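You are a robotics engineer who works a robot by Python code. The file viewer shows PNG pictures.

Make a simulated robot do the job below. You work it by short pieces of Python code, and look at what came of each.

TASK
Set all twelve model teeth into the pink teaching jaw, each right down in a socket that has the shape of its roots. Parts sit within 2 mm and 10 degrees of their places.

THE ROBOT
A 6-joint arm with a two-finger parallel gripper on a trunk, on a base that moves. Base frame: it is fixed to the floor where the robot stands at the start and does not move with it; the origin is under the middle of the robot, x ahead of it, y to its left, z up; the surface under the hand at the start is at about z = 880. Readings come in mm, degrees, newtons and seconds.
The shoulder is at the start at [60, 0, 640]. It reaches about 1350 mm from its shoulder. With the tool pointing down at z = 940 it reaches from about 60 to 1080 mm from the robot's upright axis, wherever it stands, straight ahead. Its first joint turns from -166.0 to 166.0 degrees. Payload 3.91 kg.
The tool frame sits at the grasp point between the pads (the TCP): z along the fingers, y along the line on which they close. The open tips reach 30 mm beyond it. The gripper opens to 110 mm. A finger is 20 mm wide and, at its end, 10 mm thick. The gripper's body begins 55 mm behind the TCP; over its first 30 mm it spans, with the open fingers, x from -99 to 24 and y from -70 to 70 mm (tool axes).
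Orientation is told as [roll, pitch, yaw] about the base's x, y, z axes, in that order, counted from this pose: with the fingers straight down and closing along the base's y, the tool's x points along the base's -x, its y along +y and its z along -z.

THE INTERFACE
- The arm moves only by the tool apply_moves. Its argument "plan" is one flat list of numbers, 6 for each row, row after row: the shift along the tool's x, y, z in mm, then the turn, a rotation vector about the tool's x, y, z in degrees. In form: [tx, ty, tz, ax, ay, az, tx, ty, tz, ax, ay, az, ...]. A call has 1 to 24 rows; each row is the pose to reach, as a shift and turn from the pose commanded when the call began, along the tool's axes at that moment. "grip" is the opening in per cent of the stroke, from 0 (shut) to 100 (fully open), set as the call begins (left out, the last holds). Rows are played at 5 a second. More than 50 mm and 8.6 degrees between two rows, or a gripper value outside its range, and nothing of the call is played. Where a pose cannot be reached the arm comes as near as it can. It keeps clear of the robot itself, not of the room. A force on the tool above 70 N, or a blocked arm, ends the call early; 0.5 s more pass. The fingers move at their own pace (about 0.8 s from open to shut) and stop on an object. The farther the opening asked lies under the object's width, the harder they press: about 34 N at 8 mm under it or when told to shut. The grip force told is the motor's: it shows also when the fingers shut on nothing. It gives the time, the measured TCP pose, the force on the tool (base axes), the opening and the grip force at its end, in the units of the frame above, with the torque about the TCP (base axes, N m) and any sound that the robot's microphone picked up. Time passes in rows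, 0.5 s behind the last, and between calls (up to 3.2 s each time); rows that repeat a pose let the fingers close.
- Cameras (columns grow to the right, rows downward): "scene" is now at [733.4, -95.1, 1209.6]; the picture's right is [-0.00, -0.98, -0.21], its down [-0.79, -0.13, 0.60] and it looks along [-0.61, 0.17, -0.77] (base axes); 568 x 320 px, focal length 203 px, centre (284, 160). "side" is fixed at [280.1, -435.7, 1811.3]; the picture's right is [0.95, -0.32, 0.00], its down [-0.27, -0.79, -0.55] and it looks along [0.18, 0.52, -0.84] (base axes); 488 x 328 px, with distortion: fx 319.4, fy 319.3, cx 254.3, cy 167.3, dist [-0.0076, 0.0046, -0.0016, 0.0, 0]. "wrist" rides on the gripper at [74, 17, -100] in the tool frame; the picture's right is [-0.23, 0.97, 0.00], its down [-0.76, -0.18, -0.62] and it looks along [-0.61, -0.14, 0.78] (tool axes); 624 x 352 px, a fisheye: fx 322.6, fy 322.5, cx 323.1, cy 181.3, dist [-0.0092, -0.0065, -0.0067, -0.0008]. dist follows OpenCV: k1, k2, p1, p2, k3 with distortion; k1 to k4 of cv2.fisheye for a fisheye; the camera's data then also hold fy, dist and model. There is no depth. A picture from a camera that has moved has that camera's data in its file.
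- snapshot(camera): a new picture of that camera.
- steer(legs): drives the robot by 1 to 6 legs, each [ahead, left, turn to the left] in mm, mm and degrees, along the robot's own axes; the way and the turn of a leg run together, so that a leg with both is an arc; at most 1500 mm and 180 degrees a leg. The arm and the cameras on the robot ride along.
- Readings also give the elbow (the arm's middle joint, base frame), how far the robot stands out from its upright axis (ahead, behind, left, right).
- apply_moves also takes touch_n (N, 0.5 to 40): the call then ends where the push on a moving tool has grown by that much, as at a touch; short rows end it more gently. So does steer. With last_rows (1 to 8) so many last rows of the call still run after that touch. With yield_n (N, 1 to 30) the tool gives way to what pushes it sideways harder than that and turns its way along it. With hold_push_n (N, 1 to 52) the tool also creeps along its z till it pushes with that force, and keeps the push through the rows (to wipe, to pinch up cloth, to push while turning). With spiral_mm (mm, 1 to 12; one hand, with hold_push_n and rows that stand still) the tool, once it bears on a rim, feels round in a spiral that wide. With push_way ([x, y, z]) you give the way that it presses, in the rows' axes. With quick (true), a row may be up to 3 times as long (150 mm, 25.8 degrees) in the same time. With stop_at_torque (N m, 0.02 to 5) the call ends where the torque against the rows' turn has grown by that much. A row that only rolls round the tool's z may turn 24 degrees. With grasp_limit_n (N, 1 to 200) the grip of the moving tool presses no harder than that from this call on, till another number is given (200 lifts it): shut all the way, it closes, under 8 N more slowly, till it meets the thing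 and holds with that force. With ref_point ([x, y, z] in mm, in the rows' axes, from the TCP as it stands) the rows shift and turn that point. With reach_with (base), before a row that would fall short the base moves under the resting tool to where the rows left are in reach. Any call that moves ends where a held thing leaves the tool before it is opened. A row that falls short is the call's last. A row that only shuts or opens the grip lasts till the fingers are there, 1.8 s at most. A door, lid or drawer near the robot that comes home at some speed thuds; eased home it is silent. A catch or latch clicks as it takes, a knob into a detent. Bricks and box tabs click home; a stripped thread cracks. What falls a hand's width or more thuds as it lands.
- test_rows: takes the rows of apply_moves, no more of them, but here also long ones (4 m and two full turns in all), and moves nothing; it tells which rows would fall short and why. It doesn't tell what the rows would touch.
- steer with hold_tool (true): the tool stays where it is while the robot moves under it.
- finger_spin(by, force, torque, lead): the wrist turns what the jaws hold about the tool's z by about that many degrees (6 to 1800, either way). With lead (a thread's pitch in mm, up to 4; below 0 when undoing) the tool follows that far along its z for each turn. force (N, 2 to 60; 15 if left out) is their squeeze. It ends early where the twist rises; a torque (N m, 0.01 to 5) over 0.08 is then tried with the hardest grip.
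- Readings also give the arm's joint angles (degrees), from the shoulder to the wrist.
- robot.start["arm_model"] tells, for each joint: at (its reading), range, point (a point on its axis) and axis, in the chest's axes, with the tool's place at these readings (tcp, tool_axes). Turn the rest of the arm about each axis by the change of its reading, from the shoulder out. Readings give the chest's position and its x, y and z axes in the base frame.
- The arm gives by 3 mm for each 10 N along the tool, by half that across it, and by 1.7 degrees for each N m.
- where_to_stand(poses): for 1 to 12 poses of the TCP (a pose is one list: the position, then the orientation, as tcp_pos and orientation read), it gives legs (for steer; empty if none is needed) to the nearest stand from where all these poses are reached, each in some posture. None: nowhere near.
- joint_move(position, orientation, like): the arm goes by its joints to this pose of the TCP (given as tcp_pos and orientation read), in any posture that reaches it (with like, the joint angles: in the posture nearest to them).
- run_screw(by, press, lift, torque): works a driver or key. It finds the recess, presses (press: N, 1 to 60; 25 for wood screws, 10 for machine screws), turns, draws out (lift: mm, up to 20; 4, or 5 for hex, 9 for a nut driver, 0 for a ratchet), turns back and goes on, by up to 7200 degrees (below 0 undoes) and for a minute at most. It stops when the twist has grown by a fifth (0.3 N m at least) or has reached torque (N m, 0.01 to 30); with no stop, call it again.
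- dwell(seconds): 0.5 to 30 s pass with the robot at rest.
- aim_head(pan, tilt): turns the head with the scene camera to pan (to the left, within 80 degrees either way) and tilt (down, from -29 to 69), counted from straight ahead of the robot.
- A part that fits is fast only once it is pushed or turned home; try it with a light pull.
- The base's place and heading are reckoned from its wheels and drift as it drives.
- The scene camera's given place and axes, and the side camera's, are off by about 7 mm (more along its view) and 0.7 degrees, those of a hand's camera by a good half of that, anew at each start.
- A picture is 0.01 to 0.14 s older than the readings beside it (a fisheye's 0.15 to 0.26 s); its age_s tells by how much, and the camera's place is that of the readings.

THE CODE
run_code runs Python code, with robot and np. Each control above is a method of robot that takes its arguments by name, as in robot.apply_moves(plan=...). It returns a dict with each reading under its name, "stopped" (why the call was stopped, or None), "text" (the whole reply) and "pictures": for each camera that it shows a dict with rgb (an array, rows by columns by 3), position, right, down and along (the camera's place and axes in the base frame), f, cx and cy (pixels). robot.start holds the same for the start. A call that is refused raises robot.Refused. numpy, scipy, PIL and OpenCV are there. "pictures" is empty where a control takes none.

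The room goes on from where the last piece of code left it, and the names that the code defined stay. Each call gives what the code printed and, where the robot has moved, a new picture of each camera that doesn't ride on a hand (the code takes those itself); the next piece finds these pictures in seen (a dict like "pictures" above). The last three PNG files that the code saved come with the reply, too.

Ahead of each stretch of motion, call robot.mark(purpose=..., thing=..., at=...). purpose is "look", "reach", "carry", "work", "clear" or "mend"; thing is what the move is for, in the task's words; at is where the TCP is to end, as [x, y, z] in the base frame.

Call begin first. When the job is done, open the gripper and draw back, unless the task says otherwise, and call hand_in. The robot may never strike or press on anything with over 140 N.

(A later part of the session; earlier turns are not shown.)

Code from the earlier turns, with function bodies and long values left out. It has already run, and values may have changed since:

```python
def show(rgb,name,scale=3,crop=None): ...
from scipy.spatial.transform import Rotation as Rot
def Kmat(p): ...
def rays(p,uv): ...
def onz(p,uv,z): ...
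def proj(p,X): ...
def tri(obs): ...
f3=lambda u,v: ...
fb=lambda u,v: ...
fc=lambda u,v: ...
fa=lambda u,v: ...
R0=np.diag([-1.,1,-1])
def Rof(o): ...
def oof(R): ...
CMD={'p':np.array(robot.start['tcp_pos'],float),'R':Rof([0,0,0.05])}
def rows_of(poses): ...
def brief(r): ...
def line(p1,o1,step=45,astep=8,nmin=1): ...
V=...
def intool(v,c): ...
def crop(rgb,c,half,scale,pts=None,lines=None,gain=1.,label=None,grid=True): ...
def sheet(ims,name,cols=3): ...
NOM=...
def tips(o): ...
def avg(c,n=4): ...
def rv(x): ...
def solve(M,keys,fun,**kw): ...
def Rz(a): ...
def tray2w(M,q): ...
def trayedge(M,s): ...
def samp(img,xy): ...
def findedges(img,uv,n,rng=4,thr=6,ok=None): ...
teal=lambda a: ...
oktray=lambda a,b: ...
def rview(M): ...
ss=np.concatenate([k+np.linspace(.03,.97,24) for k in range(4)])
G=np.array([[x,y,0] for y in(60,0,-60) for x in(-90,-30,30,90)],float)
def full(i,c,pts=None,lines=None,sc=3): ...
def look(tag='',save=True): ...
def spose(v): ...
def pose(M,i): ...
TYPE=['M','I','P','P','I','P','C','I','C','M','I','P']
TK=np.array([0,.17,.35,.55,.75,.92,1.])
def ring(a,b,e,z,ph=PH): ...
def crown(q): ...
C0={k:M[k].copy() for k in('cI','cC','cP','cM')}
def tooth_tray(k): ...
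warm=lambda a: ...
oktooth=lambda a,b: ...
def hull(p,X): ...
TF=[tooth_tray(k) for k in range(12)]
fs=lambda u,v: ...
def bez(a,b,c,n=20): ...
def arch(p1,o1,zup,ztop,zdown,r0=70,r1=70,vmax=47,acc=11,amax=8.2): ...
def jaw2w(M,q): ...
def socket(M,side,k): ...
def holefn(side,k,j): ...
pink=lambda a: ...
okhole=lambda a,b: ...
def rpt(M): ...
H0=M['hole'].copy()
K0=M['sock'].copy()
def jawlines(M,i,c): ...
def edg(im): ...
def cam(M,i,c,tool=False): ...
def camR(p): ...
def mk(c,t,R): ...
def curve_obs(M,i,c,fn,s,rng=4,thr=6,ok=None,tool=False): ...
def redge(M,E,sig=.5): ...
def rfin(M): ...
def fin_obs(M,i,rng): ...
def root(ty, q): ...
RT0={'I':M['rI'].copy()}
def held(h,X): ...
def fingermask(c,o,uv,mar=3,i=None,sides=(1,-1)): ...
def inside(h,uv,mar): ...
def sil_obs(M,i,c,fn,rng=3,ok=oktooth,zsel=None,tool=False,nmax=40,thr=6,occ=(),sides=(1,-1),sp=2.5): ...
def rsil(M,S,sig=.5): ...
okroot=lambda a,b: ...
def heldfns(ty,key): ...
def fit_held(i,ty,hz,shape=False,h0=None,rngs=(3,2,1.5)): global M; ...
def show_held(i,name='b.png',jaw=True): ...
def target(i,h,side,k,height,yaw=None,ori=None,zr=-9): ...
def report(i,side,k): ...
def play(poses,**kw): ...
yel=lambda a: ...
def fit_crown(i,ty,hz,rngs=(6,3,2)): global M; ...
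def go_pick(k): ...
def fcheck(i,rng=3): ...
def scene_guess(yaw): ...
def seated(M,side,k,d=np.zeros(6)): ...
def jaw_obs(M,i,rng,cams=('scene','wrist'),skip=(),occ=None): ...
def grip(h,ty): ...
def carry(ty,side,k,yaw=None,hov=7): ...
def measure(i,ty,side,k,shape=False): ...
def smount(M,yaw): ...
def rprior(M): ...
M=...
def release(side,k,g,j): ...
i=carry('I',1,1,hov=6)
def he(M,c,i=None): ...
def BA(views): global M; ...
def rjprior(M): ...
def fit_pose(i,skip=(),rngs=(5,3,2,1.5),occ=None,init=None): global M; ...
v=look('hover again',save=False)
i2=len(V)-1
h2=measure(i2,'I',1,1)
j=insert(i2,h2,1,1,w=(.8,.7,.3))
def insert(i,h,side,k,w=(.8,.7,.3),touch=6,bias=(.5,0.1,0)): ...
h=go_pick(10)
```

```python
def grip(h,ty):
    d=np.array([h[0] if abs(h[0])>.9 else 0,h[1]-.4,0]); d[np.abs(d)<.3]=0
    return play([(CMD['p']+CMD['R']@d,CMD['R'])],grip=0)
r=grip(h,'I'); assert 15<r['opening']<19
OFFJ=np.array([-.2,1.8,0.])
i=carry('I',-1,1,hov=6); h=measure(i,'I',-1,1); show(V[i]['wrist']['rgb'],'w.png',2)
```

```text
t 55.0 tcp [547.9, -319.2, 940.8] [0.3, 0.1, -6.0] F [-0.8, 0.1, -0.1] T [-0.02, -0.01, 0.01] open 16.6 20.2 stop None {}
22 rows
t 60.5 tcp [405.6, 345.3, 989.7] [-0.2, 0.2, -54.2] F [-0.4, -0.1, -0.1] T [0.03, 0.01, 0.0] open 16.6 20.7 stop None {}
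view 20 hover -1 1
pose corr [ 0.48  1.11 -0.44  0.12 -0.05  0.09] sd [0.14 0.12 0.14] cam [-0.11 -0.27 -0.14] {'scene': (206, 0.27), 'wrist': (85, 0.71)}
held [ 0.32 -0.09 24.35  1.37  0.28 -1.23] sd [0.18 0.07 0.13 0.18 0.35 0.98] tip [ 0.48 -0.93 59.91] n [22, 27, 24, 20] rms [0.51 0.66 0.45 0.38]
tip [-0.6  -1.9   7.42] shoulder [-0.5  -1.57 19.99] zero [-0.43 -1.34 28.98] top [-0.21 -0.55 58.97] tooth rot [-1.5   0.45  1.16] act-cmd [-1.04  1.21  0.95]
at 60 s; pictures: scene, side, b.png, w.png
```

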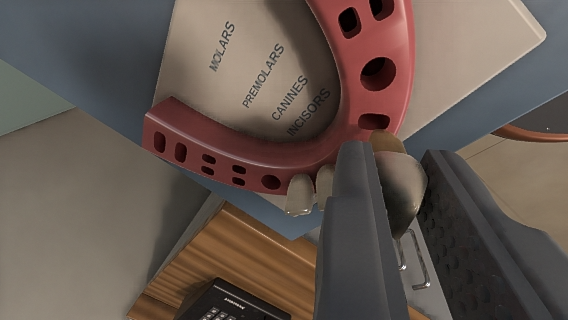

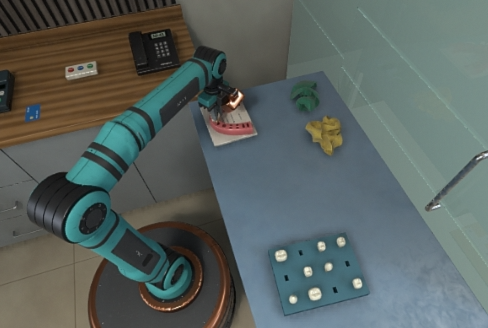

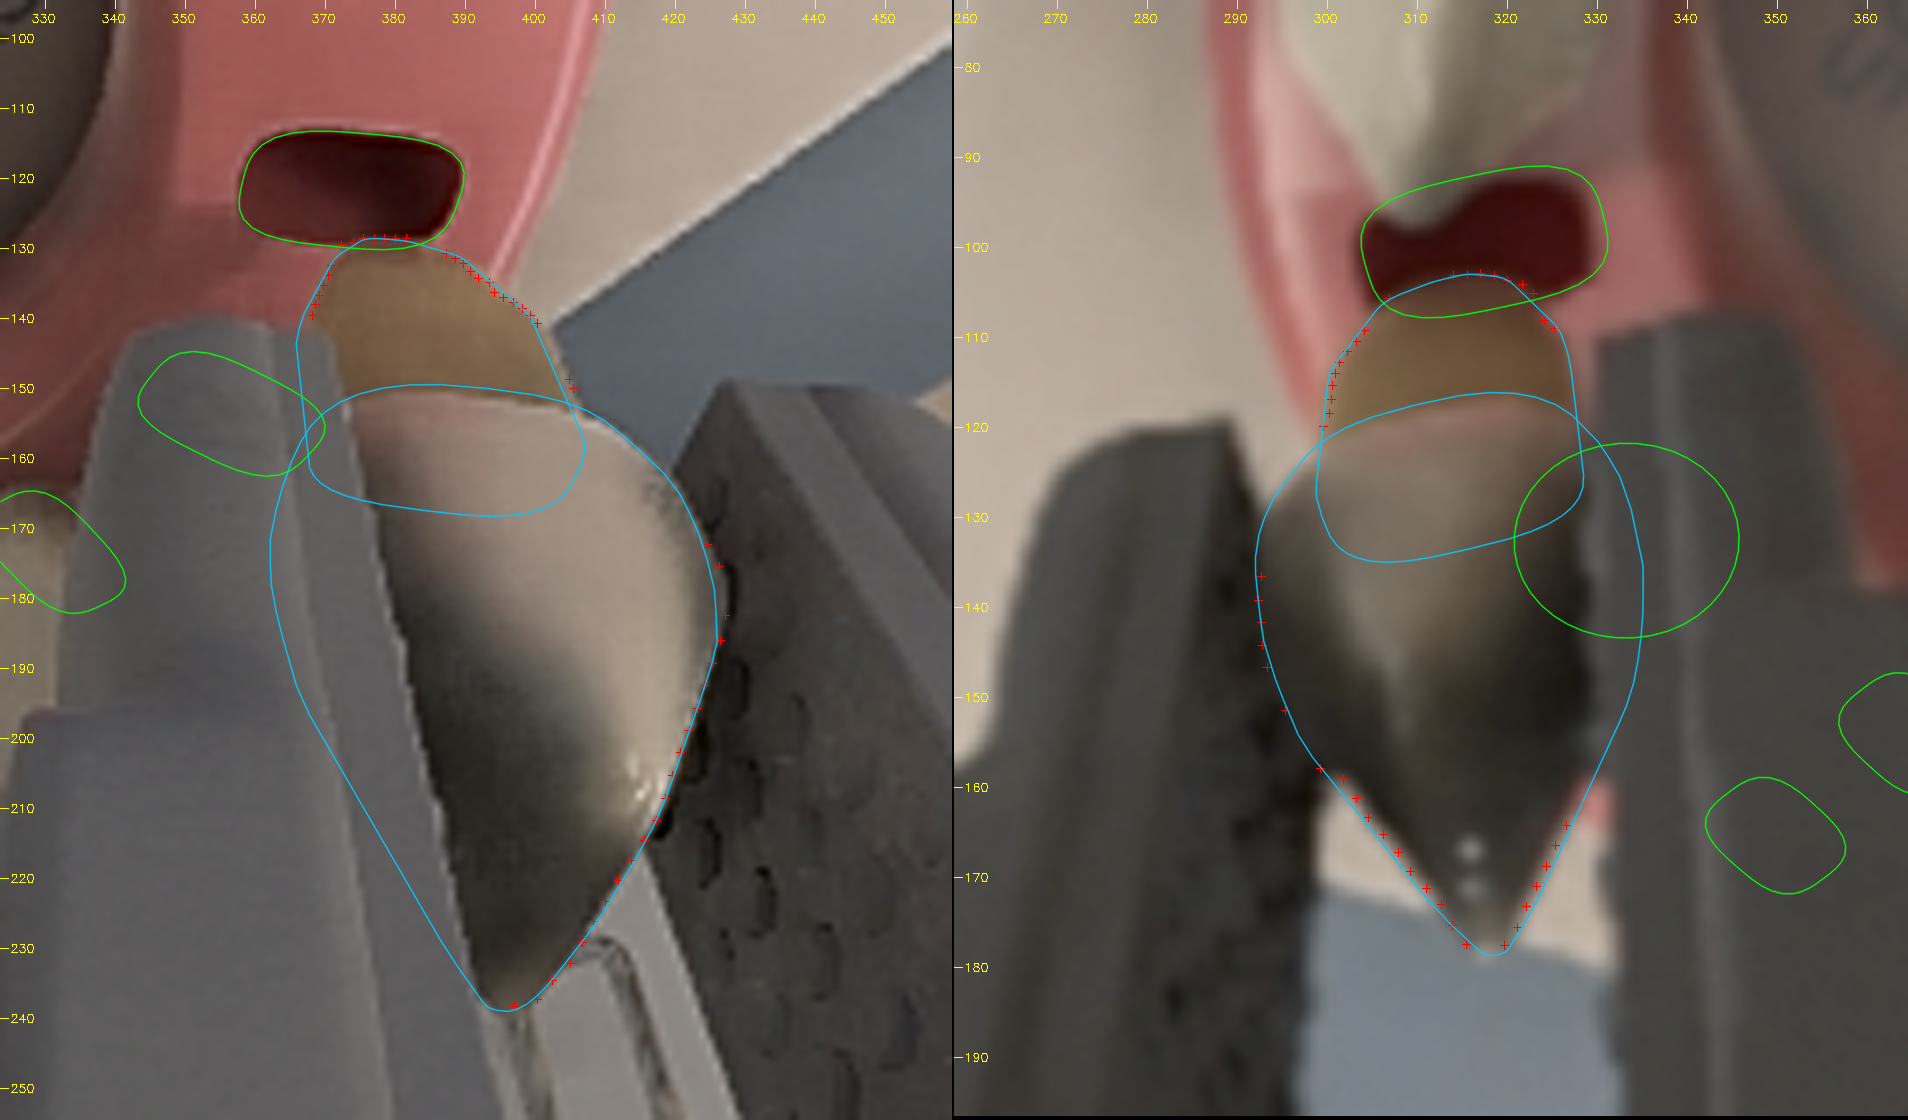

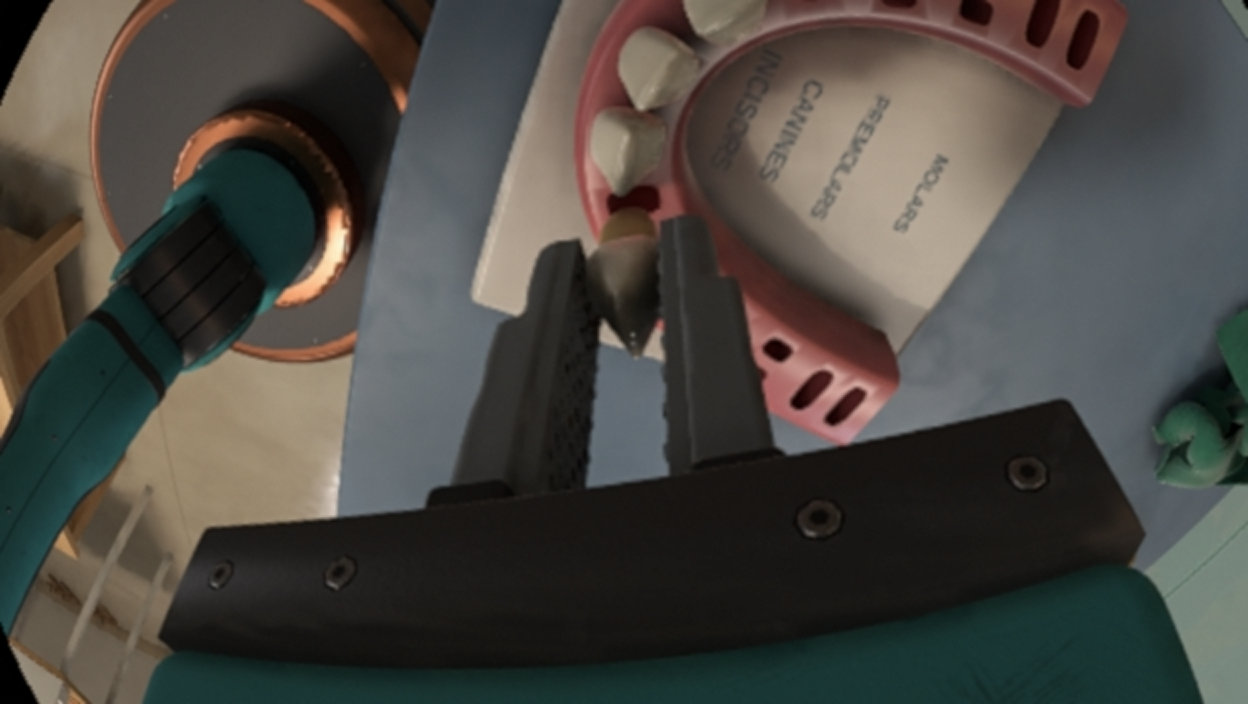

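```python
SEATOFF=np.array([-.95,1.35,0])
def bias_of(i,f=.65):
    b=f*(pose(M,i)[0]-V[i]['cmd'][0]-SEATOFF); b[2]=0; return b
j=insert(i,h,-1,1,bias=bias_of(i))
```

```text
to [406.93 344.53 951.99] [  1.2   -0.31 -54.33] from [406.4  344.47 987.97]
t 63.3 tcp [405.5, 346.1, 953.8] [0.9, -0.5, -54.1] F [0.0, -0.6, 1.7] T [-0.01, 0.0, 0.0] open 16.6 20.7 stop stopped in row 12: the force on the tool changed by as much as was asked; the commanded pose now lies on the row's line, as far along as the tool got {}
view 21 seat -1 1
pose corr [ 0.11  0.63 -0.37  0.07 -0.01  0.01] sd [0.08 0.06 0.15] cam [ 0.03  0.1  -0.29] {'scene': (186, 0.32), 'wrist': (66, 0.25)}
tip [  0.41   0.01 -28.55] shoulder [  0.35   0.1  -15.98] zero [ 0.31  0.16 -6.98] top [ 0.17  0.36 23.02] tooth rot [-0.39 -0.27  1.08] act-cmd [-0.81  1.38 -0.34]
at 63 s; pictures: scene, side, b.png
```

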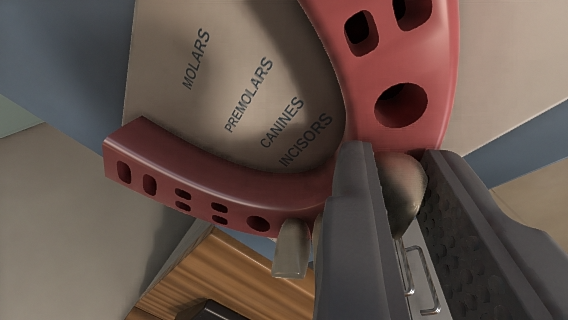

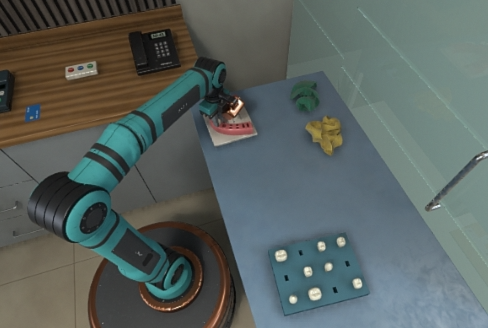

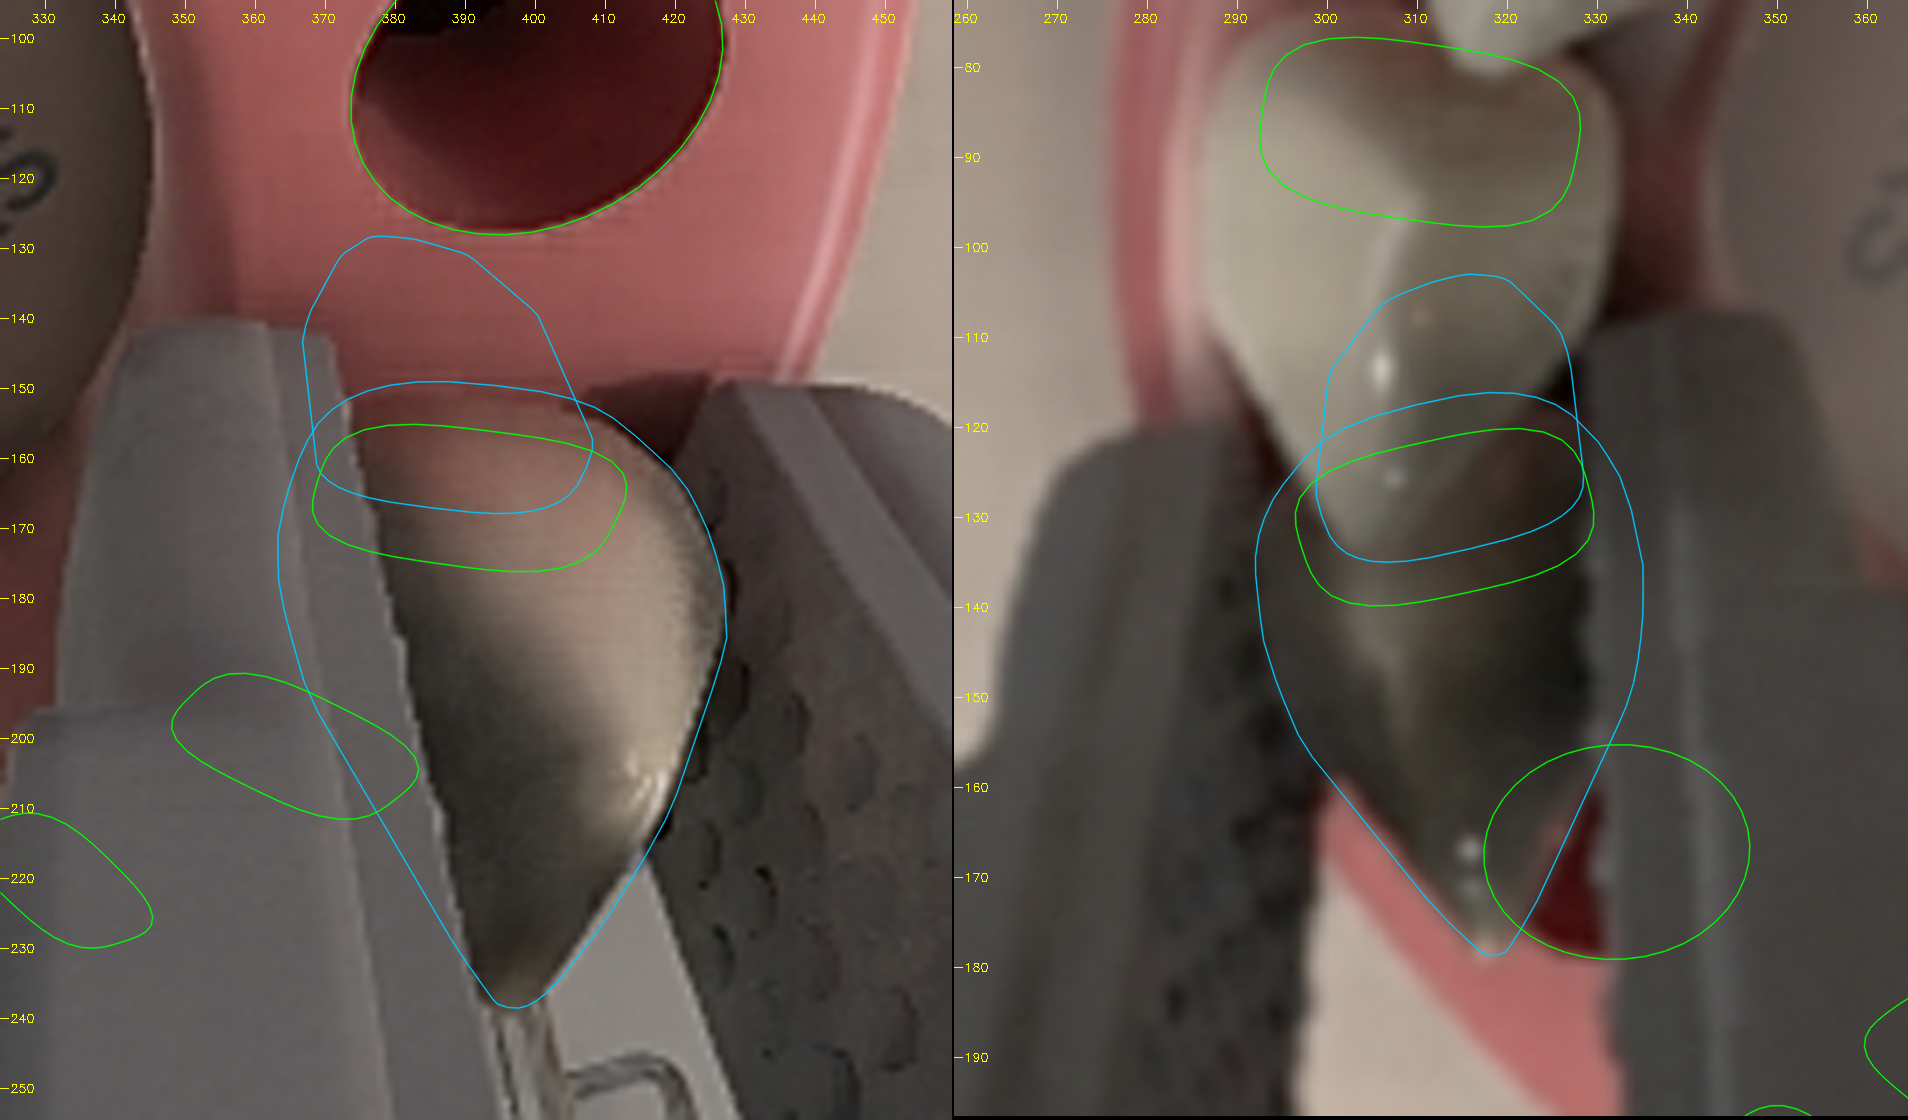

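```python
def arch(p1,o1,zup,ztop,zdown,r0=70,r1=70,vmax=49.3,amax=8.2):
    p0=CMD['p'].copy(); p1=np.array(p1,float); d=(p1-p0)*[1,1,0]; D=np.linalg.norm(d); u=d/D
    r0=min(r0,D/2); r1=min(r1,D/2)
    at=lambda p,z:np.array([p[0],p[1],z])
    C=np.vstack([[p0],bez(at(p0,zup),at(p0,ztop),at(p0,ztop)+u*r0),bez(at(p1,ztop)-u*r1,at(p1,ztop),at(p1,zdown)),[p1]])
    cs=np.r_[0,np.cumsum(np.linalg.norm(np.diff(C,axis=0),axis=1)+1e-9)]; L=cs[-1]
    Ra=CMD['R']; w=Rot.from_matrix(Ra.T@Rof(o1)).as_rotvec()
    s0=zup-p0[2]; s1=L-(zdown-p1[2])
    for n in range(9,49):
        vv=np.r_[6,17,29,41,[vmax]*(n-9),39,26,15,7,2]
        if vv.sum()<L: continue
        s_=np.cumsum(vv)*L/vv.sum(); f=np.clip((s_-s0)/(s1-s0),0,1)
        if np.diff(np.r_[0,f]).max()*np.degrees(np.linalg.norm(w))<=amax: break
    return [(np.array([np.interp(x,cs,C[:,k]) for k in range(3)]),Ra@Rot.from_rotvec(w*g).as_matrix()) for x,g in zip(s_,f)]
M['rC']=np.array([6.8,6.8,6.6,6.6,4.5,4.5,1.6,1.6,9.5,21.6,2,0.])
M['rP']=np.array([4.55,3.2,4.4,3.05,3,2.1,1.2,.8,9.5,21.6,3,6.2])
M['rM']=np.array([3.8,9.1,3.6,8.9,2.5,6,.8,2.7,9.5,21.6,3,8.2])
for t in 'CPM': RT0[t]=M['r'+t].copy()
OFFT=np.array([-1.1,1.0,1.3])
release(-1,1,28,j)
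h=go_pick(6)
```

```text
t 63.9 tcp [405.4, 345.6, 953.1] [0.9, -0.5, -54.1] F [-0.1, -0.5, -0.6] T [0.0, 0.04, 0.01] open 30.6 0.1 stop None {'mean force': [0.13, -0.02, 0.44]}
view 22 released -1 1
21 rows
t 69.3 tcp [553.6, -259.6, 941.3] [-0.3, 0.1, -6.1] F [-0.7, -0.9, 0.1] T [0.04, 0.01, -0.05] open 35.7 0.1 stop None {}
view 23 at tooth 6
scene pose - cmd [0.28 1.08 0.56] [-0.2   0.12 -6.22]
finger check [ 0.09  0.01 -0.75  0.36 -0.24]
crown [ 1.08  0.02 24.76 -0.03  0.06 -0.05] rms [0.91 0.77] [32, 50]
at 69 s; pictures: scene, side, c.png, a.png
```

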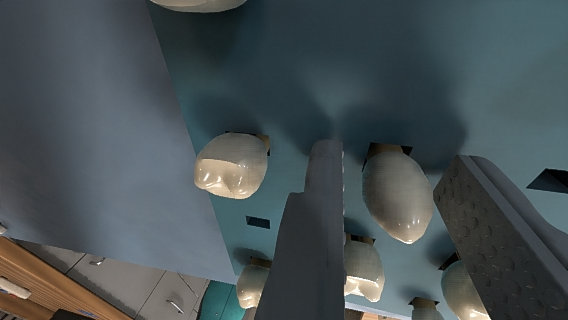

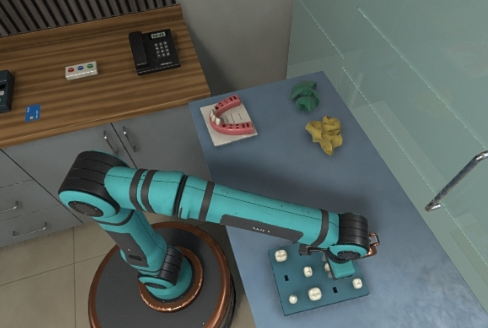

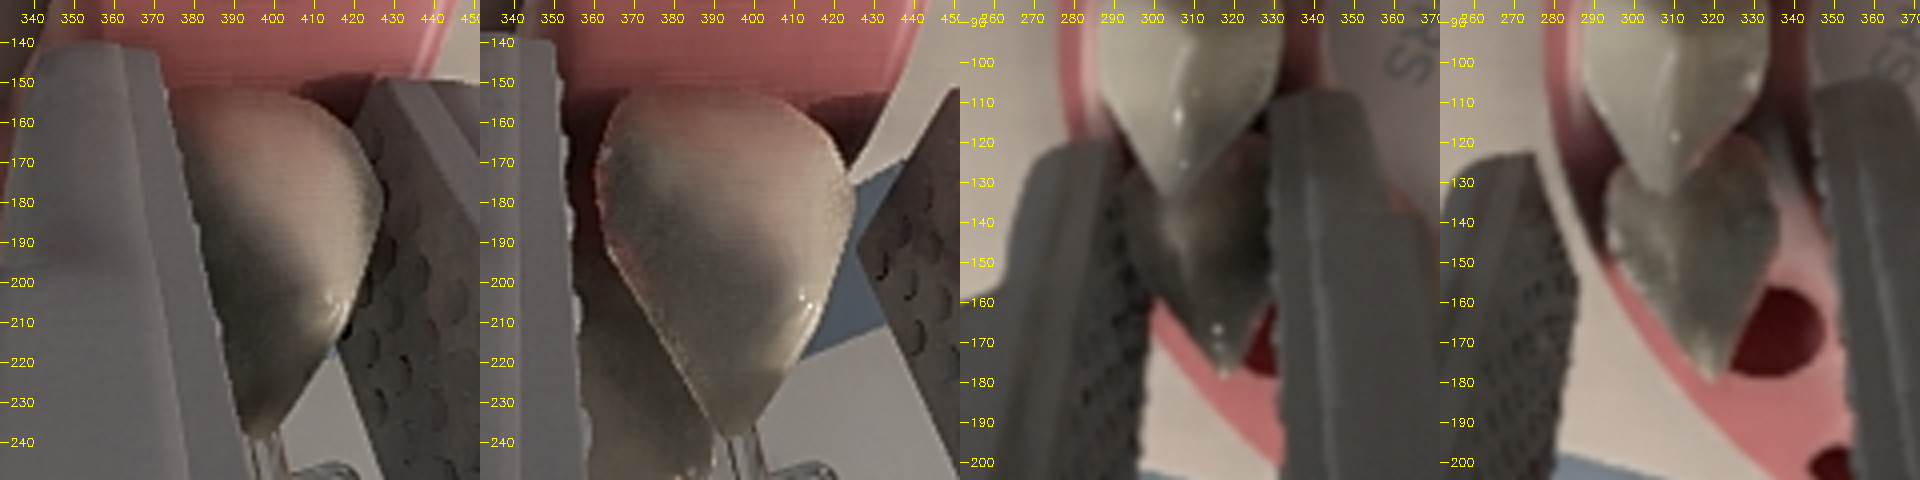

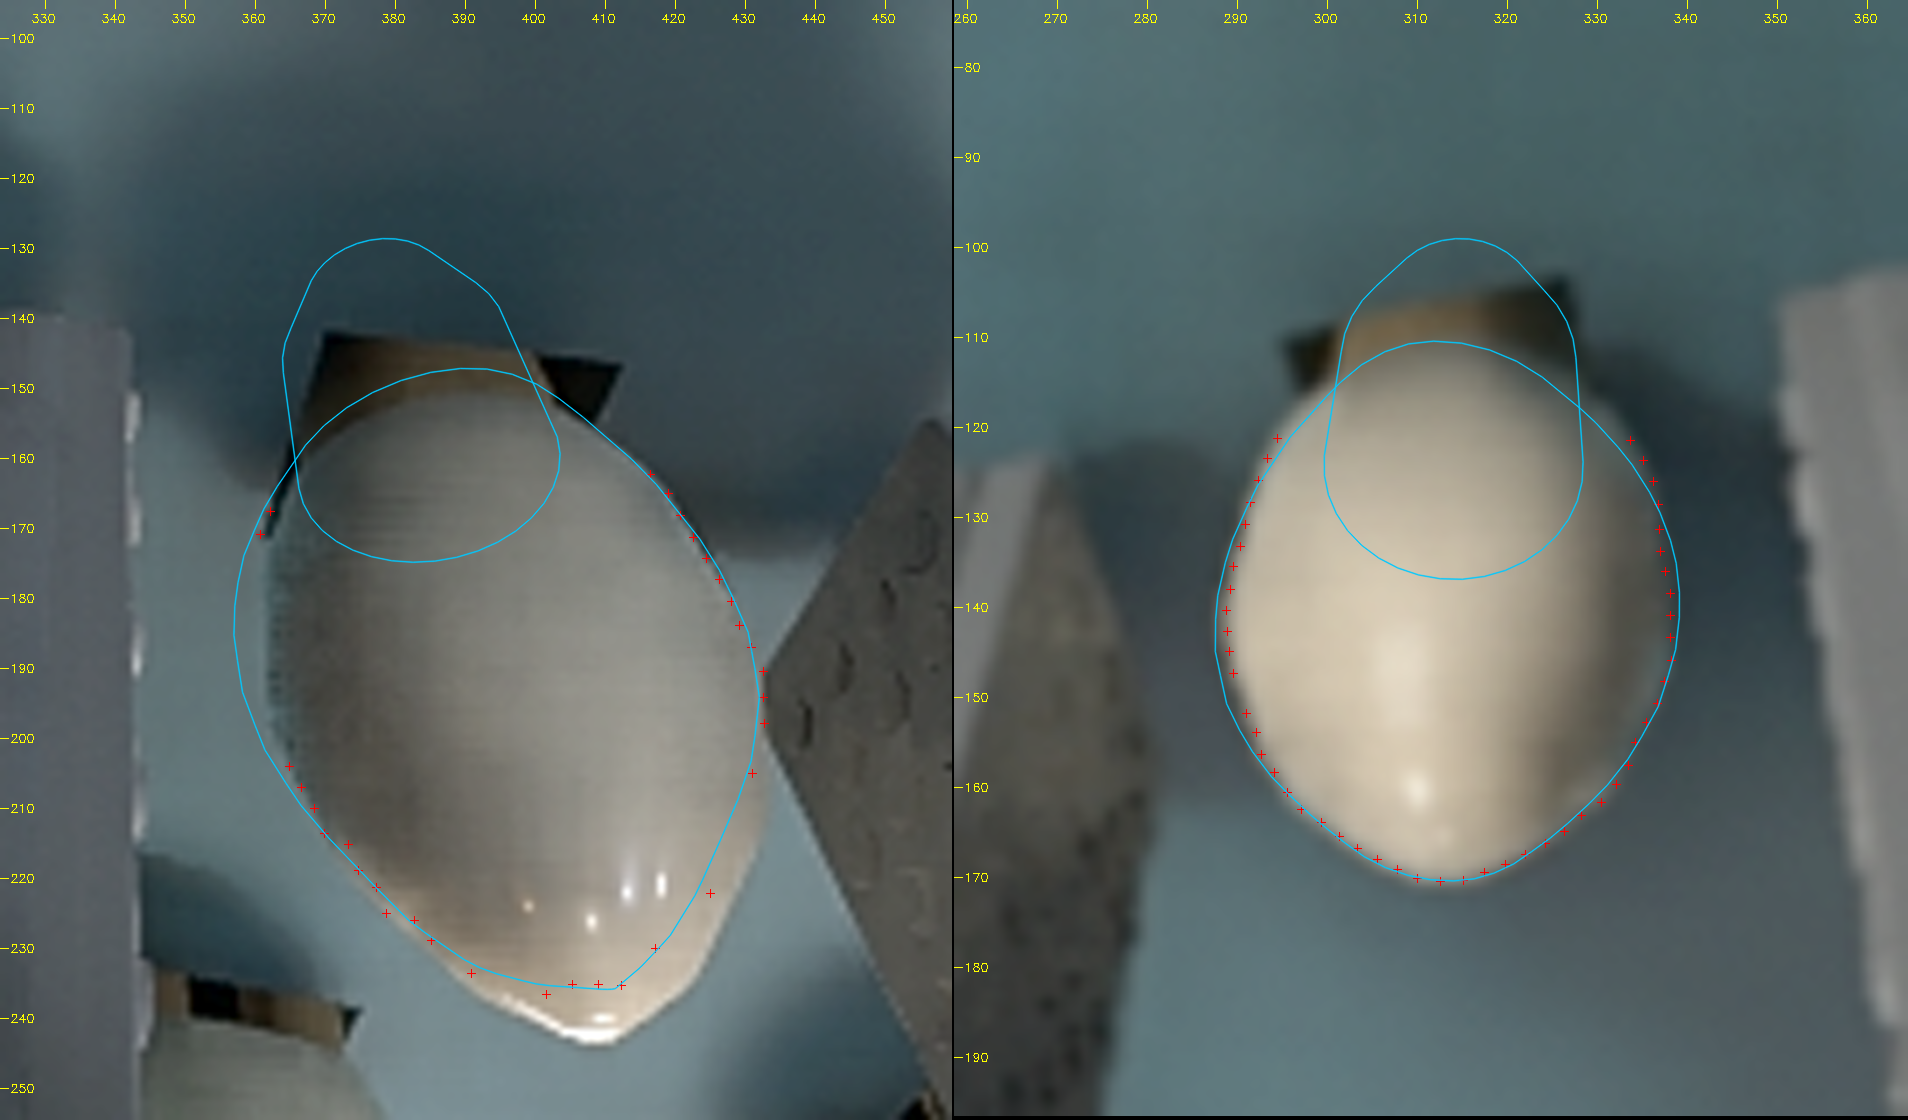

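```python
TV=[10,14,19,23]
for q in TV:
    k='v%d'%q; M[k]=np.zeros(6)
    for rng in(4,2):
        E=[curve_obs(M,q,c,trayedge,ss,rng,8,oktray) for c in NOM]
        M,sd,s=solve(M,[k],lambda M:np.r_[redge(M,E),M[k]/[.7,.7,.7,.1,.1,.1]],loss='soft_l1')
    V[q]['ET']=E; print(q,M[k],[len(e['s']) for e in E],np.std(redge(M,E))*.5)
oktooth2=lambda a,b: a[0]>a[2]-4 and b[2]>b[0]+8
def refit(ty,views):
    global M
    ks=[k for k in range(12) if TYPE[k]==ty]
    for rng in(7,4,2):
        S=[sil_obs(M,q,c,TF[k],rng if q>2 else min(rng,3),ok=oktooth2) for k in ks for q in views for c in NOM]; S=[e for e in S if e]
        def fun(M):
            d=M['c'+ty]-C0['c'+ty]
            return np.r_[rsil(M,S,.7),d/np.r_[[2]*14,.5,3],np.diff(d[:7],2)/.7,np.diff(d[7:14],2)/.7,np.concatenate([M['t%d'%k]/[.3,.3,.7,.7,1.5] for k in ks])]
        M,sd,s=solve(M,['c'+ty]+['t%d'%k for k in ks],fun,loss='soft_l1',max_nfev=8)
    q=M['c'+ty]; print(ty,len(S),np.std(rsil(M,S))*.5,'\n z',6+TK*(q[15]-6),'\n a',q[:7],'\n b',q[7:14],q[14:],[M['t%d'%k] for k in ks])
for ty in 'CPM': refit(ty,[1,2,3]+TV)
def fit_crown(i,ty,hz,rngs=(8,4,2)):
    global M
    key='h%d'%i; hp=np.array([0,0,hz,0,0,0.]); M[key]=hp.copy(); cf,rf=heldfns(ty,key)
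    for rng in rngs:
        S=[sil_obs(M,i,c,cf,rng,ok=oktooth2,tool=True,sides=(1,),nmax=70) for c in NOM]; S=[e for e in S if e]
        M,sd,s=solve(M,[key],lambda M:np.r_[rsil(M,S,.8),(M[key]-hp)/[2,2,2,.3,.3,1]],loss='soft_l1',max_nfev=15)
    print('crown',M[key],'rms',np.round([np.std(rsil(M,[e]))*.5 for e in S],2),[len(e['uv']) for e in S]); V[i]['S']=S; V[i]['ty']=ty; return M[key]
h=fit_crown(23,'C',25); show_held(23,'a.png',jaw=False)
p,R=pose(M,23); print(R.T@(tray2w(M,G[6]+[0,0,14])[0]-p))
```

```text
10 [-0.23 -0.76 -0.63  0.02  0.02 -0.01] [5, 14] 0.5828026157188072
14 [ 0.3   0.71 -0.24  0.02 -0.1   0.13] [27, 17] 0.19038407008609146
19 [-0.06 -1.82 -1.99  1.12 -0.13  0.2 ] [28, 15] 0.609666871938412
23 [-0.06 -0.83  0.19  0.27  0.05 -0.01] [14, 19] 0.589779046119024
C 14 0.5859996278532101 
 z [ 6.   10.96 16.2  22.03 27.86 32.82 35.15] 
 a [ 8.89 10.01 10.5  10.08  7.73  5.01  2.88] 
 b [ 8.91 10.07 10.57  9.56  7.5   4.27  2.41] [ 2.08 35.15] [array([ 0.07,  0.  ,  1.41, -0.84, -0.21]), array([-0.09, -0.36,  0.28,  0.25, -0.11])]
P 25 0.647584982225149 
 z [ 6.    9.88 13.98 18.54 23.1  26.98 28.8 ] 
 a [ 8.71  9.81 10.11 10.18 10.08  6.24 -1.01] 
 b [11.19 12.33 12.76 12.69 11.72 10.05  8.93] [ 2.76 28.8 ] [array([-0.26, -0.2 ,  0.44, -0.89,  2.31]), array([-0.08, -0.04, -0.12, -0.34, -0.35]), array([-0.13, -0.29,  0.39, -0.44,  0.55]), array([-0.29, -0.37, -0.07, -0.05,  0.99])]
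M 18 0.7321449265013096 
 z [ 6.    9.83 13.89 18.4  22.91 26.75 28.55] 
 a [13.44 15.62 16.13 16.42 14.31 12.1   8.46] 
 b [13.27 14.63 15.34 15.34 14.09 11.25  8.9 ] [ 2.97 28.55] [array([-0.25, -0.46,  0.19, -0.3 ,  2.59]), array([-0.18, -0.01,  0.47, -0.45,  0.18])]
crown [ 1.18  0.14 23.42 -3.5  -0.41  0.01] rms [0.88 0.96] [31, 44]
[ 1.31  0.57 24.45]
at 69 s; pictures: a.png
```

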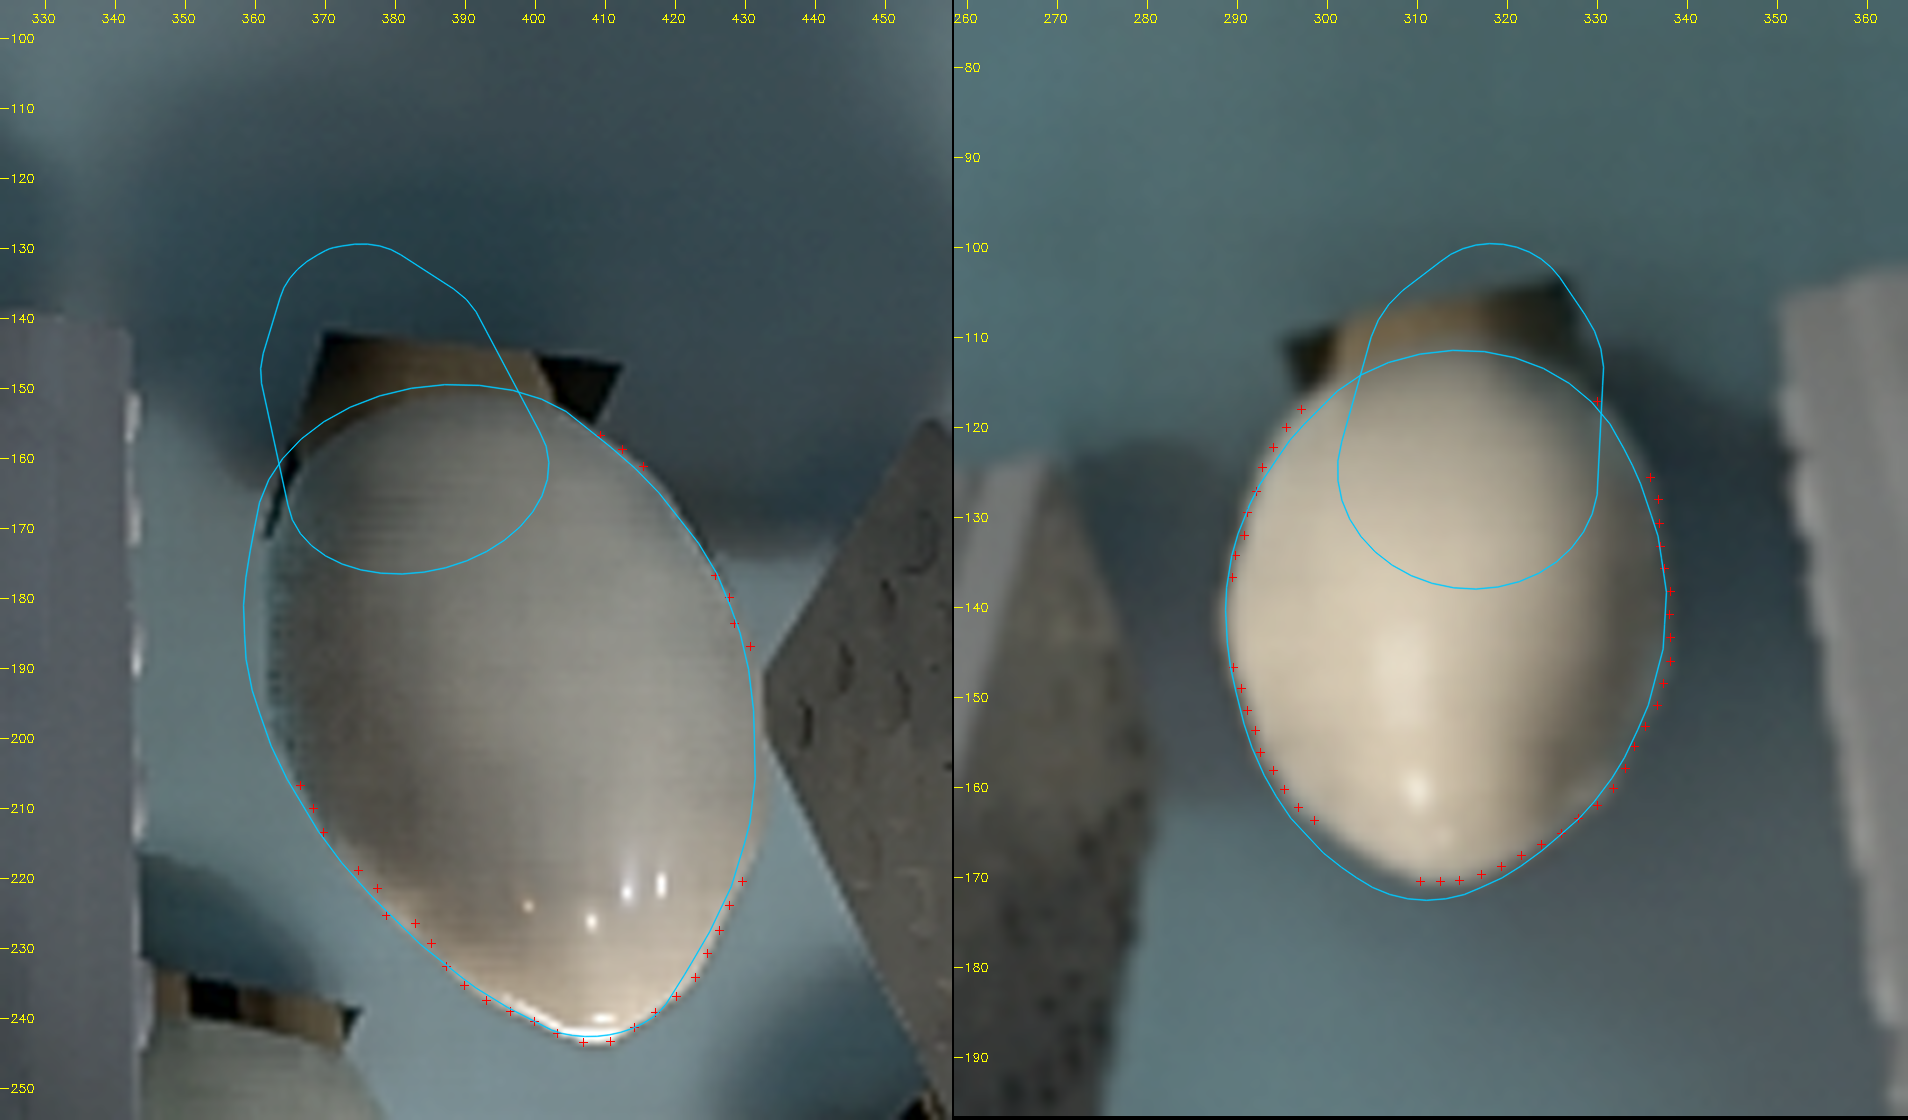

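```python
def fit_crown(i,ty,hz,rngs=(8,4,2),shape=False):
    global M
    key='h%d'%i; hp=np.array([0,0,hz,0,0,0.]); M[key]=hp.copy(); M['dw']=np.zeros(3)
    cf={c:(lambda M,s_=s_:held(M[key],crown(M['c'+ty]))+s_*M['dw']/2) for c,s_ in[('scene',1),('wrist',-1)]}
    ks=[k for k in range(12) if TYPE[k]==ty]
    for rng in rngs:
        S=[sil_obs(M,i,c,cf[c],rng,ok=oktooth2 if rng>2 else None,zsel=(None if rng>2 else lambda j:j>=72),tool=True,sides=(1,),nmax=70) for c in NOM]; S=[e for e in S if e]
        S2=[e for e in[sil_obs(M,q,c,TF[k],2.5,ok=oktooth2) for k in ks for q in(1,2,3) for c in NOM] if e] if shape else []
        def fun(M):
            r=[rsil(M,S,.8),(M[key]-hp)/[2,2,1,.1,.1,.5],M['dw']/[.3,1,.3]]
            if shape:
                d=M['c'+ty]-C0['c'+ty]; r+=[rsil(M,S2,1.),d/np.r_[[2]*14,.5,3],np.diff(d[:7],2)/.7,np.diff(d[7:14],2)/.7]+[M['t%d'%k]/[.3,.3,.7,.7,1.5] for k in ks]
            return np.concatenate(r)
        M,sd,s=solve(M,[key,'dw']+(['c'+ty]+['t%d'%k for k in ks] if shape else []),fun,loss='soft_l1',f_scale=2,max_nfev=12)
    print('crown',M[key],'scene-wrist',M['dw'],'rms',np.round([np.std(rsil(M,[e]))*.5 for e in S],2),[len(e['uv']) for e in S]); V[i]['S']=S; V[i]['ty']=ty
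    if shape: q=M['c'+ty]; print(' z',6+TK*(q[15]-6),'\n a',q[:7],'\n b',q[7:14],q[14:])
    return M[key]
h=fit_crown(23,'C',24.5,shape=True)
def grip(h,ty):
    d=np.array([h[0] if abs(h[0])>1.3 else 0,h[1]-.3,0]); d[np.abs(d)<.3]=0
    return play([(CMD['p']+CMD['R']@d,CMD['R'])],grip=0)
assert abs(h[1])<1.5 and abs(h[0])<2 and h[2]>23
r=grip(h,'C'); assert 17<r['opening']<23
OFFJ=np.array([-.6,1.5,0.])
i=carry('C',1,2,hov=8); h=measure(i,'C',1,2,shape=True); show(V[i]['wrist']['rgb'],'w.png',2)
```

```text
crown [ 1.73 -0.34 24.5   0.02  0.    0.02] scene-wrist [ 0.15 -1.32  0.16] rms [0.53 0.34] [46, 49]
 z [ 6.   11.42 17.17 23.55 29.93 35.35 37.9 ] 
 a [ 8.92  9.87 10.24  9.87  6.92  3.32  0.3 ] 
 b [ 9.76 10.28 10.55  9.88  6.94  3.2   0.34] [ 1.91 37.9 ]
t 70.5 tcp [552.9, -260.3, 942.3] [0.0, 0.0, -6.4] F [0.5, -0.8, 1.5] T [-0.05, -0.05, -0.01] open 19.4 20.2 stop None {}
22 rows
t 76.0 tcp [421.4, 424.8, 991.6] [-0.1, 0.3, 38.4] F [0.4, 0.1, 0.3] T [-0.01, 0.02, 0.04] open 19.4 20.7 stop None {}
view 24 hover 1 2
pose corr [-0.27  0.49 -0.04  0.11 -0.03 -0.01] sd [0.13 0.11 0.14] cam [ 0.73 -0.46 -0.02] {'scene': (118, 0.36), 'wrist': (166, 0.32)}
held [-0.39 -0.13 24.12  0.31  0.43  0.55] sd [0.09 0.07 0.14 0.27 0.22 1.89] tip [-0.12 -0.31 58.93] n [25, 28, 24, 29] rms [0.63 0.39 0.52 0.29]
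root [ 6.97  7.15  6.46  6.87  5.1   4.24  1.6   1.6   7.09 20.81  2.32  0.  ]
tip [ 2.04 -0.47 10.29] shoulder [ 2.15 -0.41 22.1 ] zero [ 2.23 -0.36 31.1 ] top [ 2.51 -0.2  61.1 ] tooth rot [-0.31  0.53 -0.41] act-cmd [0.87 2.57 0.62]
at 76 s; pictures: scene, side, b.png, w.png
```

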